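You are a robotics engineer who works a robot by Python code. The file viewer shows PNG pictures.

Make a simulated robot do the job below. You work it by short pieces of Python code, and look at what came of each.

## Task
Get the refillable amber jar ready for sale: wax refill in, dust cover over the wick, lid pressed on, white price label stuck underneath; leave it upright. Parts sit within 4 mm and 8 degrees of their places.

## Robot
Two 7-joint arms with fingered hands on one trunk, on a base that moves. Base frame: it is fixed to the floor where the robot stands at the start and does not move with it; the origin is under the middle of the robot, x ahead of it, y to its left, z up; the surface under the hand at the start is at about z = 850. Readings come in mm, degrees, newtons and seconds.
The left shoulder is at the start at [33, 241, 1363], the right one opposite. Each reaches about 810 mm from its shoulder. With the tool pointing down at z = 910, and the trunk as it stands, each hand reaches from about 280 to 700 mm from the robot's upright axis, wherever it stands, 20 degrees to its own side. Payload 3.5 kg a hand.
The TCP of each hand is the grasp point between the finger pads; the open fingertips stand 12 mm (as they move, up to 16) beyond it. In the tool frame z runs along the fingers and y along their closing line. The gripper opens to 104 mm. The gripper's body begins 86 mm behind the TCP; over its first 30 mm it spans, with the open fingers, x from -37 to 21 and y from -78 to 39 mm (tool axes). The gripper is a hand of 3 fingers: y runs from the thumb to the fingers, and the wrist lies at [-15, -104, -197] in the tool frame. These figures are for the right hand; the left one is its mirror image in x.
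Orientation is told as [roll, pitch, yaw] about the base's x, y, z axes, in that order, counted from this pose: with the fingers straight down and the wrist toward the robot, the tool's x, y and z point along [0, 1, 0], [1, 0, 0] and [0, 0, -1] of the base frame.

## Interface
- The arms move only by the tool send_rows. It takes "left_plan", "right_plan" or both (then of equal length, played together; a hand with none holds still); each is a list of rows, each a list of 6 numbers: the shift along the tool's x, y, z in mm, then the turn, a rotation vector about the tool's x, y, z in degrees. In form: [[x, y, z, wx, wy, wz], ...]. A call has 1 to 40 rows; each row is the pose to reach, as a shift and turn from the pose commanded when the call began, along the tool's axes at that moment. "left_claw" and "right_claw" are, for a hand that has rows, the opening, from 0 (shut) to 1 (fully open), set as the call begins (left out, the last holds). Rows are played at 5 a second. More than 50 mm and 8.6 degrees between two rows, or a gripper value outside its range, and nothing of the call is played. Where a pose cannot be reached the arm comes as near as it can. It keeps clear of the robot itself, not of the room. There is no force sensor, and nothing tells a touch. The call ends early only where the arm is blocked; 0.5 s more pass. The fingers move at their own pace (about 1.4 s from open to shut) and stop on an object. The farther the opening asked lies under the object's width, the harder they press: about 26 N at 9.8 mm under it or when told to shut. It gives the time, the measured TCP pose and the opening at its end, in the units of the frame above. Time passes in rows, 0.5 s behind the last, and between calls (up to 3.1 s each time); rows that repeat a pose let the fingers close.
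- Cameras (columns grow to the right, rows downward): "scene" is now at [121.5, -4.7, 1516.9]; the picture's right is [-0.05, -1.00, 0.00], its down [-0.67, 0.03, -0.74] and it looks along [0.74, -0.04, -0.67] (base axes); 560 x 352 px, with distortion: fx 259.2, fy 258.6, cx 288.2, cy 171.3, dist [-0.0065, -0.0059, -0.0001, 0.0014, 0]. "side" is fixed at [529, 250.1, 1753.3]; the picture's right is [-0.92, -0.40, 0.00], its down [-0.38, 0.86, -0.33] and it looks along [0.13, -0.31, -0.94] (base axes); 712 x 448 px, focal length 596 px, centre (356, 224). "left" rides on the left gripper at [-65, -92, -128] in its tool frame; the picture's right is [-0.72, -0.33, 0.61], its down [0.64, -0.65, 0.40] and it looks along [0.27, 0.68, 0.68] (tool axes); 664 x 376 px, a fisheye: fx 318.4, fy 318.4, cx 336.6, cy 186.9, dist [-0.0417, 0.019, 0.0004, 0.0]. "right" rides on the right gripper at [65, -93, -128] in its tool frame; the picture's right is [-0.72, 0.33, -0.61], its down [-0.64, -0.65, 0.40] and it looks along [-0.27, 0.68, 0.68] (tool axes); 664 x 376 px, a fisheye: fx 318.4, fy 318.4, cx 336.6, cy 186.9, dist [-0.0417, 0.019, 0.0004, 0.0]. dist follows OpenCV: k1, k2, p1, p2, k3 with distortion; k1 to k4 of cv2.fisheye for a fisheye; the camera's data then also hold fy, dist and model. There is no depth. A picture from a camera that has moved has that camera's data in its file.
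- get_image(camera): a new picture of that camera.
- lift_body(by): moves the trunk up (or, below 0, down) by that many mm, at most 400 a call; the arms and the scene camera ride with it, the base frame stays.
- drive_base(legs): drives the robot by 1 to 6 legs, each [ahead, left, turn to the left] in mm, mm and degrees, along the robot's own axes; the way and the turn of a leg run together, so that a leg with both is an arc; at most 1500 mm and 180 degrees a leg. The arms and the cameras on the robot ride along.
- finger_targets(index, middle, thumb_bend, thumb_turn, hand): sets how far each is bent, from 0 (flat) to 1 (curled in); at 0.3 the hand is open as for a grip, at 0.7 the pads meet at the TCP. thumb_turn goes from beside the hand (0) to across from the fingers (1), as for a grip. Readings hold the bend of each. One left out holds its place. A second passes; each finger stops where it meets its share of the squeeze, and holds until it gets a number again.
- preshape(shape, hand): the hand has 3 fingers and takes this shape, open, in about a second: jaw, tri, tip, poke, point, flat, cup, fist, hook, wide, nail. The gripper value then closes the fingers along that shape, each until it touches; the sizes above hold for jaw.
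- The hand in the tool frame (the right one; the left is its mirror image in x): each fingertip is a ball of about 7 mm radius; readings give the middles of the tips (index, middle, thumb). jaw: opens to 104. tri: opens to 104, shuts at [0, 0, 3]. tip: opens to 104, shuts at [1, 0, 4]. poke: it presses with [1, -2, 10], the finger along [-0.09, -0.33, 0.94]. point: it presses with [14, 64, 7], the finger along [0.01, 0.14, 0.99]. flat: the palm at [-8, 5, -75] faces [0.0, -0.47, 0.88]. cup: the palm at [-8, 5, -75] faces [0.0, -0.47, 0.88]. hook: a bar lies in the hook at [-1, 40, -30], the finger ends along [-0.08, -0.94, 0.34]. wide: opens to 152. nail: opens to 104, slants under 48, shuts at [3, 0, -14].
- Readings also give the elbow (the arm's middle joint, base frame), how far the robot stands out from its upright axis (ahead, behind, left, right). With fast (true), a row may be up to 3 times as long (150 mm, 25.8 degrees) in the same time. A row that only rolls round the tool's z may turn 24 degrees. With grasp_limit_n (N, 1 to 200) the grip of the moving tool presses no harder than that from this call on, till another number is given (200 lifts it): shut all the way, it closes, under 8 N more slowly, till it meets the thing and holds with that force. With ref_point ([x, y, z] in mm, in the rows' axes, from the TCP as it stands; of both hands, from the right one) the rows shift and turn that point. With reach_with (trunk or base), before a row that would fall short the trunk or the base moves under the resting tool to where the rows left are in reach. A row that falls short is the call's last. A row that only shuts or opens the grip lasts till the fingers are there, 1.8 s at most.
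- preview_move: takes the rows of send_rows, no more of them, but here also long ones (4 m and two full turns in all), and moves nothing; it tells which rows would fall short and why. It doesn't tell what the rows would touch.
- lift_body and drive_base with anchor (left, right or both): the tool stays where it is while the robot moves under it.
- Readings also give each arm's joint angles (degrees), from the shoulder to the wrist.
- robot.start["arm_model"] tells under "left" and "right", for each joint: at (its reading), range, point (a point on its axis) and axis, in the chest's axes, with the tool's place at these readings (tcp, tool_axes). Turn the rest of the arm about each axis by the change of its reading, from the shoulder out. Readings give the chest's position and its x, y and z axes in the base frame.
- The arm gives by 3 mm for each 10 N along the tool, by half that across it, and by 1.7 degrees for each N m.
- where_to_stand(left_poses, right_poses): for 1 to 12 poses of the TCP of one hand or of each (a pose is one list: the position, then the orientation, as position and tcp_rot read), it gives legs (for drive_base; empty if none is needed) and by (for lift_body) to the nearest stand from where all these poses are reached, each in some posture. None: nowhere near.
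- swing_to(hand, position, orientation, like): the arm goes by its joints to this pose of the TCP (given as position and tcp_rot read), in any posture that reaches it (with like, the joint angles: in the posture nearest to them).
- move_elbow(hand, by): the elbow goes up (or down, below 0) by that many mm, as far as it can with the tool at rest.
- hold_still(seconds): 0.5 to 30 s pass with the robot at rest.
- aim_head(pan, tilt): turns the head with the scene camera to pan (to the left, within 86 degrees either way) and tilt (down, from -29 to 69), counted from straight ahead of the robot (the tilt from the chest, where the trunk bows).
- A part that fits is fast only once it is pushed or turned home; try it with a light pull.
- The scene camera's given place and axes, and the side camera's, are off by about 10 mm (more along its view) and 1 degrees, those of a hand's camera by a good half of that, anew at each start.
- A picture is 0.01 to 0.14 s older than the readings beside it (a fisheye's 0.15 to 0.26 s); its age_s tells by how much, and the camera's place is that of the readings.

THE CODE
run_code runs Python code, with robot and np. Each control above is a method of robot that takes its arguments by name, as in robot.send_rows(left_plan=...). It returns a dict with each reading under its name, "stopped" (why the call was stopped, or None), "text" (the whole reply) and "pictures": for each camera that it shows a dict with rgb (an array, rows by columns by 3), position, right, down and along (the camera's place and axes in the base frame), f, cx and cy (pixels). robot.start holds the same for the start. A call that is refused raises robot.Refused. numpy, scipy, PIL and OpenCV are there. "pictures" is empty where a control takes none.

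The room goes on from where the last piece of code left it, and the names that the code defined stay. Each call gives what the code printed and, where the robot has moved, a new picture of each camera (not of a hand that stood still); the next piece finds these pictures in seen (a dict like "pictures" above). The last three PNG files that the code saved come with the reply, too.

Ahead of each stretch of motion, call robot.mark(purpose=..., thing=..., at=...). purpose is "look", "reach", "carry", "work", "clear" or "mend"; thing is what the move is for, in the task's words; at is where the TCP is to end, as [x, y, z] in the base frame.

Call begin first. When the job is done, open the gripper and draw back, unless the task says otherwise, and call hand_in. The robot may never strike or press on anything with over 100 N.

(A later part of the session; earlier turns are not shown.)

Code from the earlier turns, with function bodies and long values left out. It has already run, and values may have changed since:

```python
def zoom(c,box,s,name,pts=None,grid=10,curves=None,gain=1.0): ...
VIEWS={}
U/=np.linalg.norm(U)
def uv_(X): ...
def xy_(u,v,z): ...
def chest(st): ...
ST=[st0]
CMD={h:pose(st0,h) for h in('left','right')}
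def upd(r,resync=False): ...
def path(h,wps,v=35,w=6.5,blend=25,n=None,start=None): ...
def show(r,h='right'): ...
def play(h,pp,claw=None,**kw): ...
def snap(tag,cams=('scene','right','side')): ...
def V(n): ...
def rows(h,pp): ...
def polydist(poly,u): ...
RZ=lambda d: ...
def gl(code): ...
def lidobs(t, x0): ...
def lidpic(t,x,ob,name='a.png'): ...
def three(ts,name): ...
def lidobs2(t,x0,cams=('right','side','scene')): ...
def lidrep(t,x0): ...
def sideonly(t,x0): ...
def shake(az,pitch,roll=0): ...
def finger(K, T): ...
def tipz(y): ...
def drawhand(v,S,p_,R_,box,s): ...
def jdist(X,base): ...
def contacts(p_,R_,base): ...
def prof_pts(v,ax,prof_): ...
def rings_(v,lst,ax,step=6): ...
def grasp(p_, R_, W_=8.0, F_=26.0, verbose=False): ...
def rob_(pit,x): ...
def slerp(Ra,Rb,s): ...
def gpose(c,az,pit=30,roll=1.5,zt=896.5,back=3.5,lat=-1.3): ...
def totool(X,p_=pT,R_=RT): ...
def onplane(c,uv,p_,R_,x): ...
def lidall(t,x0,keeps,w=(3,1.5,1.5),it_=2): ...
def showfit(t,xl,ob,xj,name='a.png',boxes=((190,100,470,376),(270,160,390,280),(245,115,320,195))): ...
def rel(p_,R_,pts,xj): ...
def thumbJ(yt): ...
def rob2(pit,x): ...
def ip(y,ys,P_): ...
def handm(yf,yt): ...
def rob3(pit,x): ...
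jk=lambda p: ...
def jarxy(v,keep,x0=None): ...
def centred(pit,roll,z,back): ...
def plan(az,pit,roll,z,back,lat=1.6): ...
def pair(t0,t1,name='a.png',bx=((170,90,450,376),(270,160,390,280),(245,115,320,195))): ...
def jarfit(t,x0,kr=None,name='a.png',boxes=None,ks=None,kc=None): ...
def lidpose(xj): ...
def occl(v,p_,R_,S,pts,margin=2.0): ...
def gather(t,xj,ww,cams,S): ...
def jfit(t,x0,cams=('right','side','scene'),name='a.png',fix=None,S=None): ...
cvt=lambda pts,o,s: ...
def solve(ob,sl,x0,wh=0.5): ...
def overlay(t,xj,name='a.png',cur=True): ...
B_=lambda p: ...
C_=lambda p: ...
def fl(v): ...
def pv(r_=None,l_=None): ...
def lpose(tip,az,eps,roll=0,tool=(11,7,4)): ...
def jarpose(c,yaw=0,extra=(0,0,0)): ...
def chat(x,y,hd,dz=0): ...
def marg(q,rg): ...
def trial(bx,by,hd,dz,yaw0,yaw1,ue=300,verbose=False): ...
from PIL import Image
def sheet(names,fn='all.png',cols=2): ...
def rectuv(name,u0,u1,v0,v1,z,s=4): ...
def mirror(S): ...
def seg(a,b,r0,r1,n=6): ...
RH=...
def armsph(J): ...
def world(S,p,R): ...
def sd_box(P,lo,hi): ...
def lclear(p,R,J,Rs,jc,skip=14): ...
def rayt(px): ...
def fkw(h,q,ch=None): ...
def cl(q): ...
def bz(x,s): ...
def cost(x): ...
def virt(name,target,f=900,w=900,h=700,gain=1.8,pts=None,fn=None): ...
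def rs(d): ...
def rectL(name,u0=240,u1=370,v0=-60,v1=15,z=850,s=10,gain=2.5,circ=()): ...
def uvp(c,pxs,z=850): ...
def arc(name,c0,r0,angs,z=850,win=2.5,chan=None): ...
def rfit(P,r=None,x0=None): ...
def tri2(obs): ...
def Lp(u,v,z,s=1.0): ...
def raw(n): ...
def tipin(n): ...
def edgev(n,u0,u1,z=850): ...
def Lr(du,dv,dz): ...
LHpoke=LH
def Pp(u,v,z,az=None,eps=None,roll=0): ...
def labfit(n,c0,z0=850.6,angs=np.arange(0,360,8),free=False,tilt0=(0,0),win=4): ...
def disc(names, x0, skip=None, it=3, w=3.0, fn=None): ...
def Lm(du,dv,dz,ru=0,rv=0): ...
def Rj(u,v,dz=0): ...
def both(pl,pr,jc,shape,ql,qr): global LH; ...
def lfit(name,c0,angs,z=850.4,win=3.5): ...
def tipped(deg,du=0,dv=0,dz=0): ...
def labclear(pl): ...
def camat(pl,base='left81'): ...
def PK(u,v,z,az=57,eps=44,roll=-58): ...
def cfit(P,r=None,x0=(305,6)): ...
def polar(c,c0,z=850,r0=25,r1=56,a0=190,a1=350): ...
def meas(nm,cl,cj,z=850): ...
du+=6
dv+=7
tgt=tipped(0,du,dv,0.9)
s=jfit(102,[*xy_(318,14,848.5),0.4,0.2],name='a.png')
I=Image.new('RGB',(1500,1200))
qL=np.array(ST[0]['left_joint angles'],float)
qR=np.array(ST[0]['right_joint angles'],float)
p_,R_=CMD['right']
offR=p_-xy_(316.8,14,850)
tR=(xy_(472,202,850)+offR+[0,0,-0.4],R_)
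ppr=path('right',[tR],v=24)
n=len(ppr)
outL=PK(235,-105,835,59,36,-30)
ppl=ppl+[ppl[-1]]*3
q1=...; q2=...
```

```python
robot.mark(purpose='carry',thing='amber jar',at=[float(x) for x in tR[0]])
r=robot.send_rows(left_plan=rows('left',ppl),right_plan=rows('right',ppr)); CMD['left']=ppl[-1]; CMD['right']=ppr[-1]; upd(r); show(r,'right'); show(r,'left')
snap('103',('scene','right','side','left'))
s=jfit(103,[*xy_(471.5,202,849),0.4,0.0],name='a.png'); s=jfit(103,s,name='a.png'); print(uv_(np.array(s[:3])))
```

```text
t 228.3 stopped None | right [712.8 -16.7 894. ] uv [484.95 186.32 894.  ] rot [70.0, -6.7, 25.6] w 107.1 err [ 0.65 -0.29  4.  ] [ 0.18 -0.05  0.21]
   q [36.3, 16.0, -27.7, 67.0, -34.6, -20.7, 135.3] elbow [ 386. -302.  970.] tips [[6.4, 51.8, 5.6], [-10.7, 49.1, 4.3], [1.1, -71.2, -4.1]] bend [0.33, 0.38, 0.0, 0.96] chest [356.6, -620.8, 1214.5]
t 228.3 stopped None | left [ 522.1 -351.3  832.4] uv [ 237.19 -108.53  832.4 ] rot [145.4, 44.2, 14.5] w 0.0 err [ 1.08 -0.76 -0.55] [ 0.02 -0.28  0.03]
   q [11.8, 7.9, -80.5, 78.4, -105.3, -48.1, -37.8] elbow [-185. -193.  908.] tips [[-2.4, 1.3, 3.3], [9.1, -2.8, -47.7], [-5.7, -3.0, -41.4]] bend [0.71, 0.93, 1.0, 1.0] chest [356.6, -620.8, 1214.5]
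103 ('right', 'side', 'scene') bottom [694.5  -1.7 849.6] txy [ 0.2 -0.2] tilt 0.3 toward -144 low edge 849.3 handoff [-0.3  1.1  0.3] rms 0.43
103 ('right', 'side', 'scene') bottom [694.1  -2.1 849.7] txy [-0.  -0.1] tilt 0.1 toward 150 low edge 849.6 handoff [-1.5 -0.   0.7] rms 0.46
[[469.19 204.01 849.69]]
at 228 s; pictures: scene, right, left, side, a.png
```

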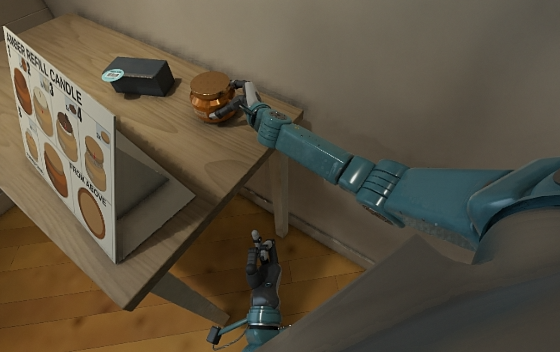

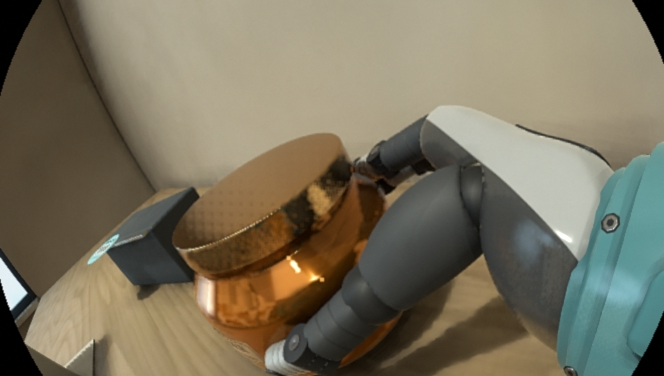

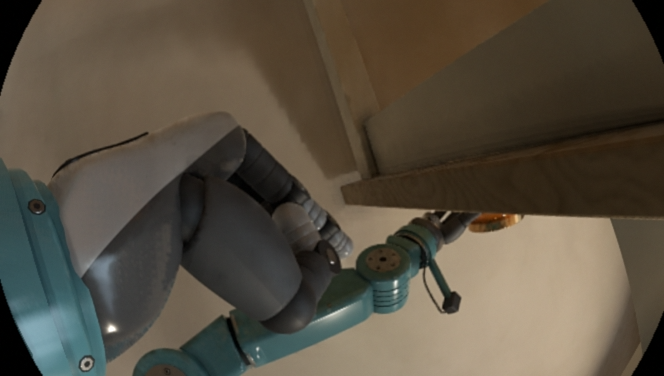

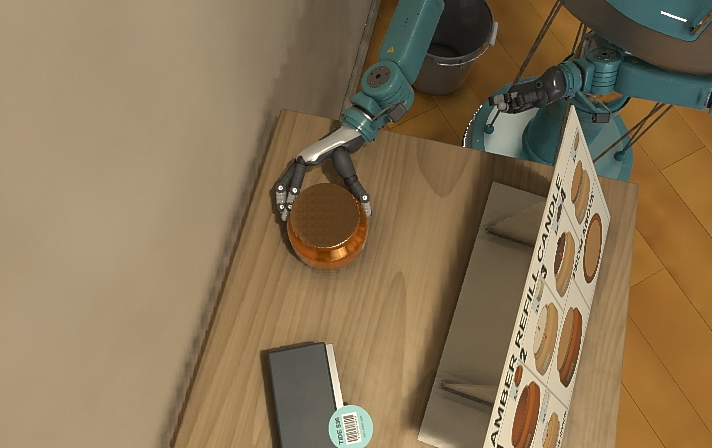

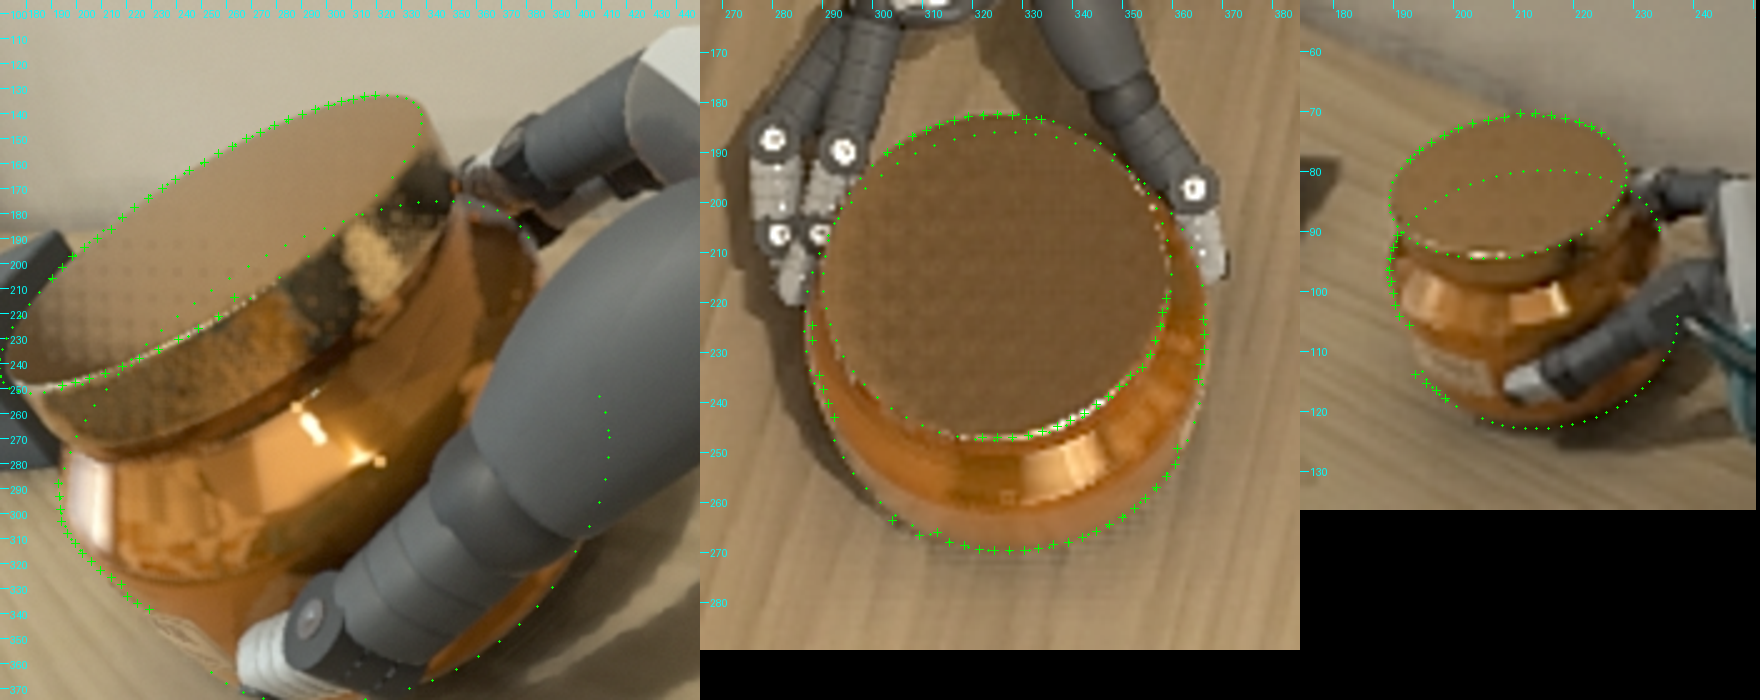

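```python
p_,R_=CMD['right']; hz=np.array([np.cos(np.radians(113)),np.sin(np.radians(113)),0])
w1=(p_-hz*60+[0,0,6],R_); w2=(p_-hz*150-U*25+[0,0,55],R_)
pp=[CMD['right']]*2+path('right',[w1,w2],v=26)
print(len(pp),robot.preview_move(right_plan=rows('right',pp))['text'][:120])
robot.mark(purpose='clear',thing='amber jar',at=[float(x) for x in w2[0]])
r=play('right',pp,claw=0.95)
snap('104',('scene','right','side','left'))
s=jfit(104,[*xy_(469.2,204,849.7),0,0],name='a.png'); s=jfit(104,s,name='a.png'); print(uv_(np.array(s[:3])))
a=VIEWS['side0'][1]['rgb']; b=VIEWS['side104'][1]['rgb']
Image.fromarray(np.concatenate([a,b],1)).save('b.png')
```

```text
11 every row is in reach
right fingertips at the last pose, as now bent (base frame): [[791.0, -130.0, 956.0], [792.0, -136
t 231.9 stopped None | right [ 750.2 -159.3  944.8] uv [496.1   39.32 944.8 ] rot [70.0, -6.5, 25.5] w 145.2 err [ 4.04 -0.32 -0.2 ] [0.09 0.13 0.11]
   q [13.9, 41.7, -24.3, 108.8, -20.8, -35.2, 135.9] elbow [ 449. -450.  984.] tips [[6.3, 79.1, -10.3], [-11.2, 78.8, -9.7], [1.0, -80.8, -11.1]] bend [0.17, 0.19, 0.0, 1.0] chest [356.9, -620.4, 1214.7]
104 ('right', 'side', 'scene') bottom [694.2  -1.7 849.8] txy [-0.  -0.1] tilt 0.1 toward 151 low edge 849.7 handoff [-0.4 -0.7  2.2] rms 0.52
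104 ('right', 'side', 'scene') bottom [694.2  -1.7 849.8] txy [-0. -0.] tilt 0.1 toward 133 low edge 849.7 handoff [-0.5 -0.7  2.2] rms 0.52
[[469.36 204.42 849.76]]
at 232 s; pictures: scene, right, side, a.png, b.png
```

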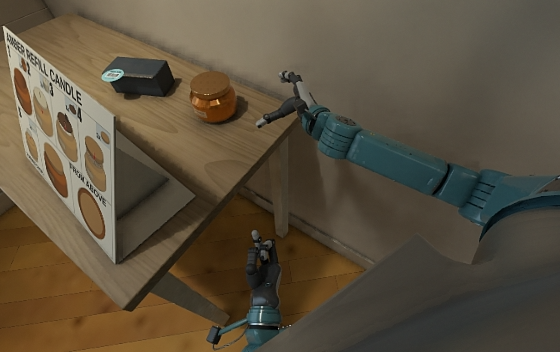

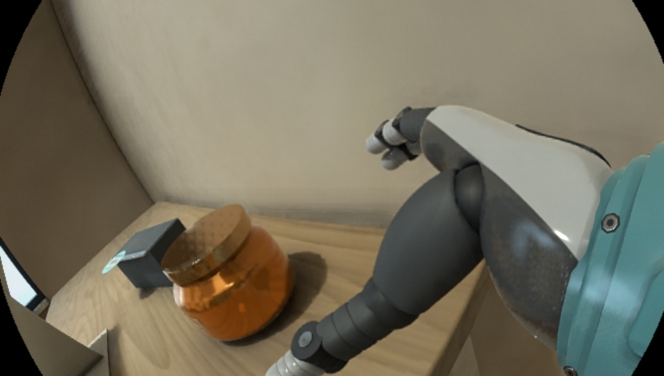

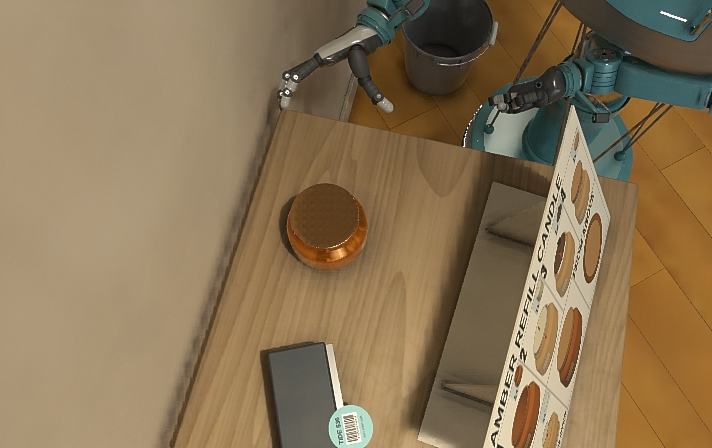

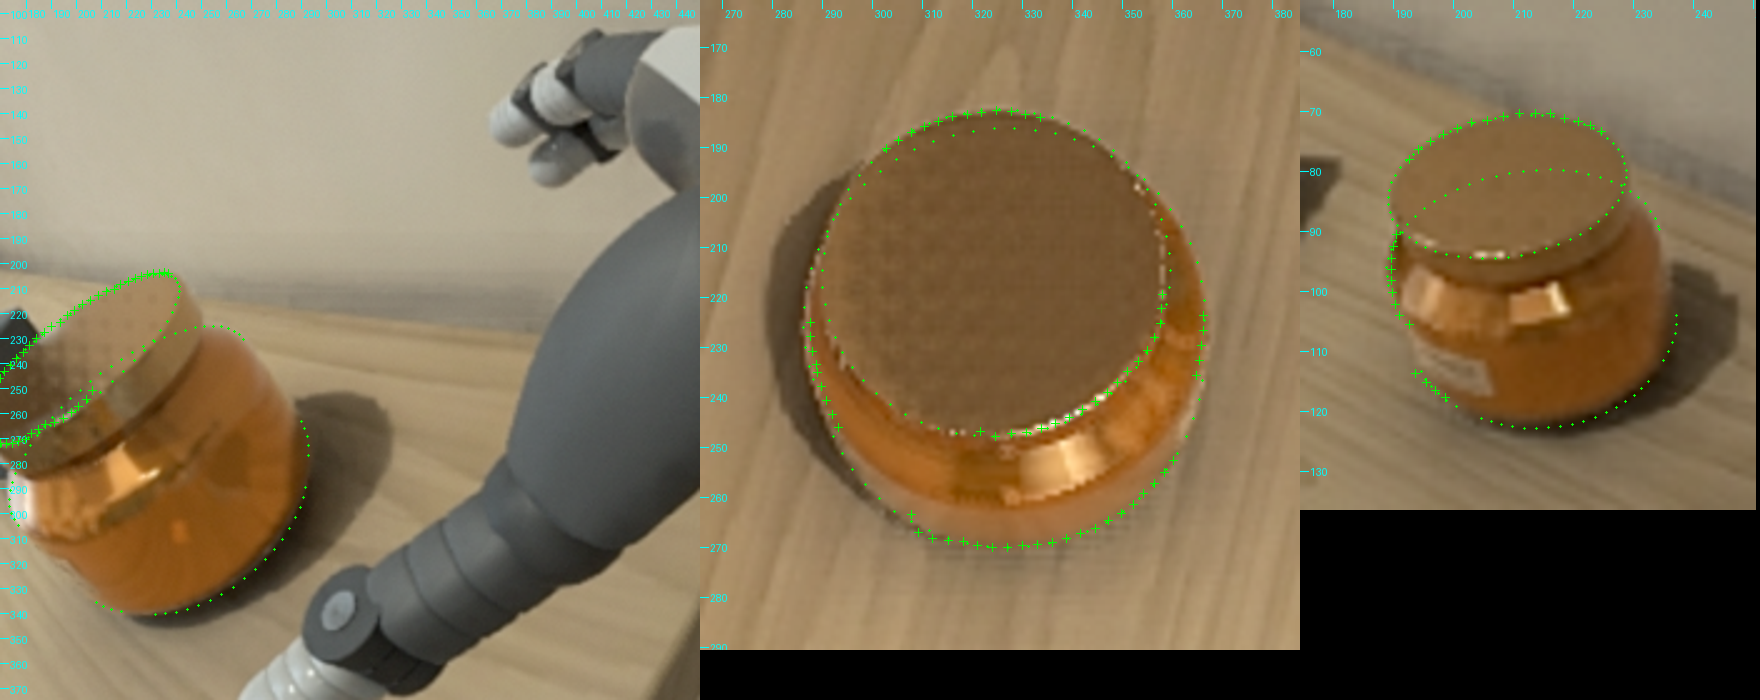

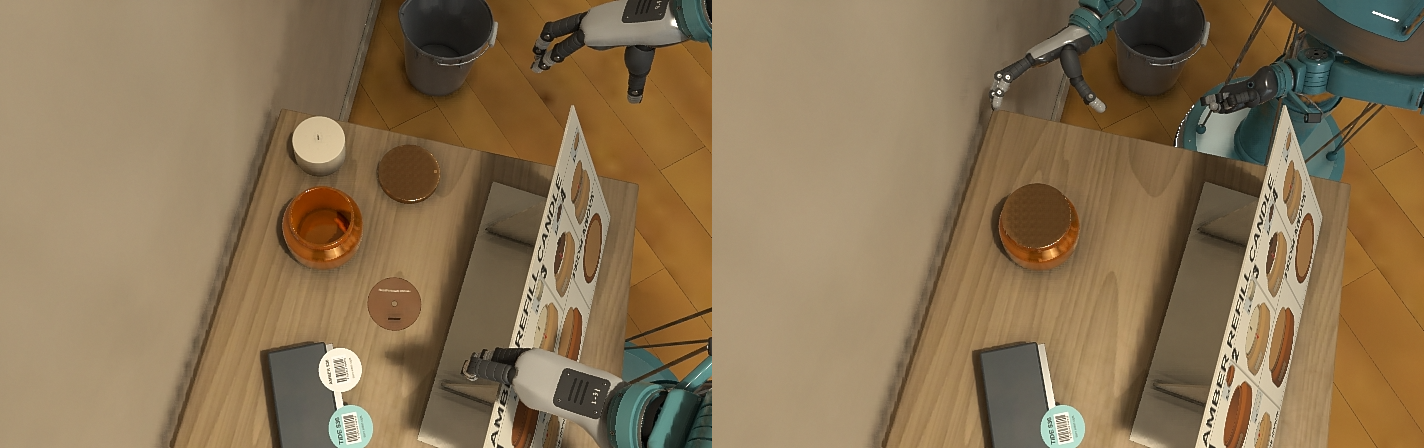

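Request:
hand_in()

```text
Handed in.
```

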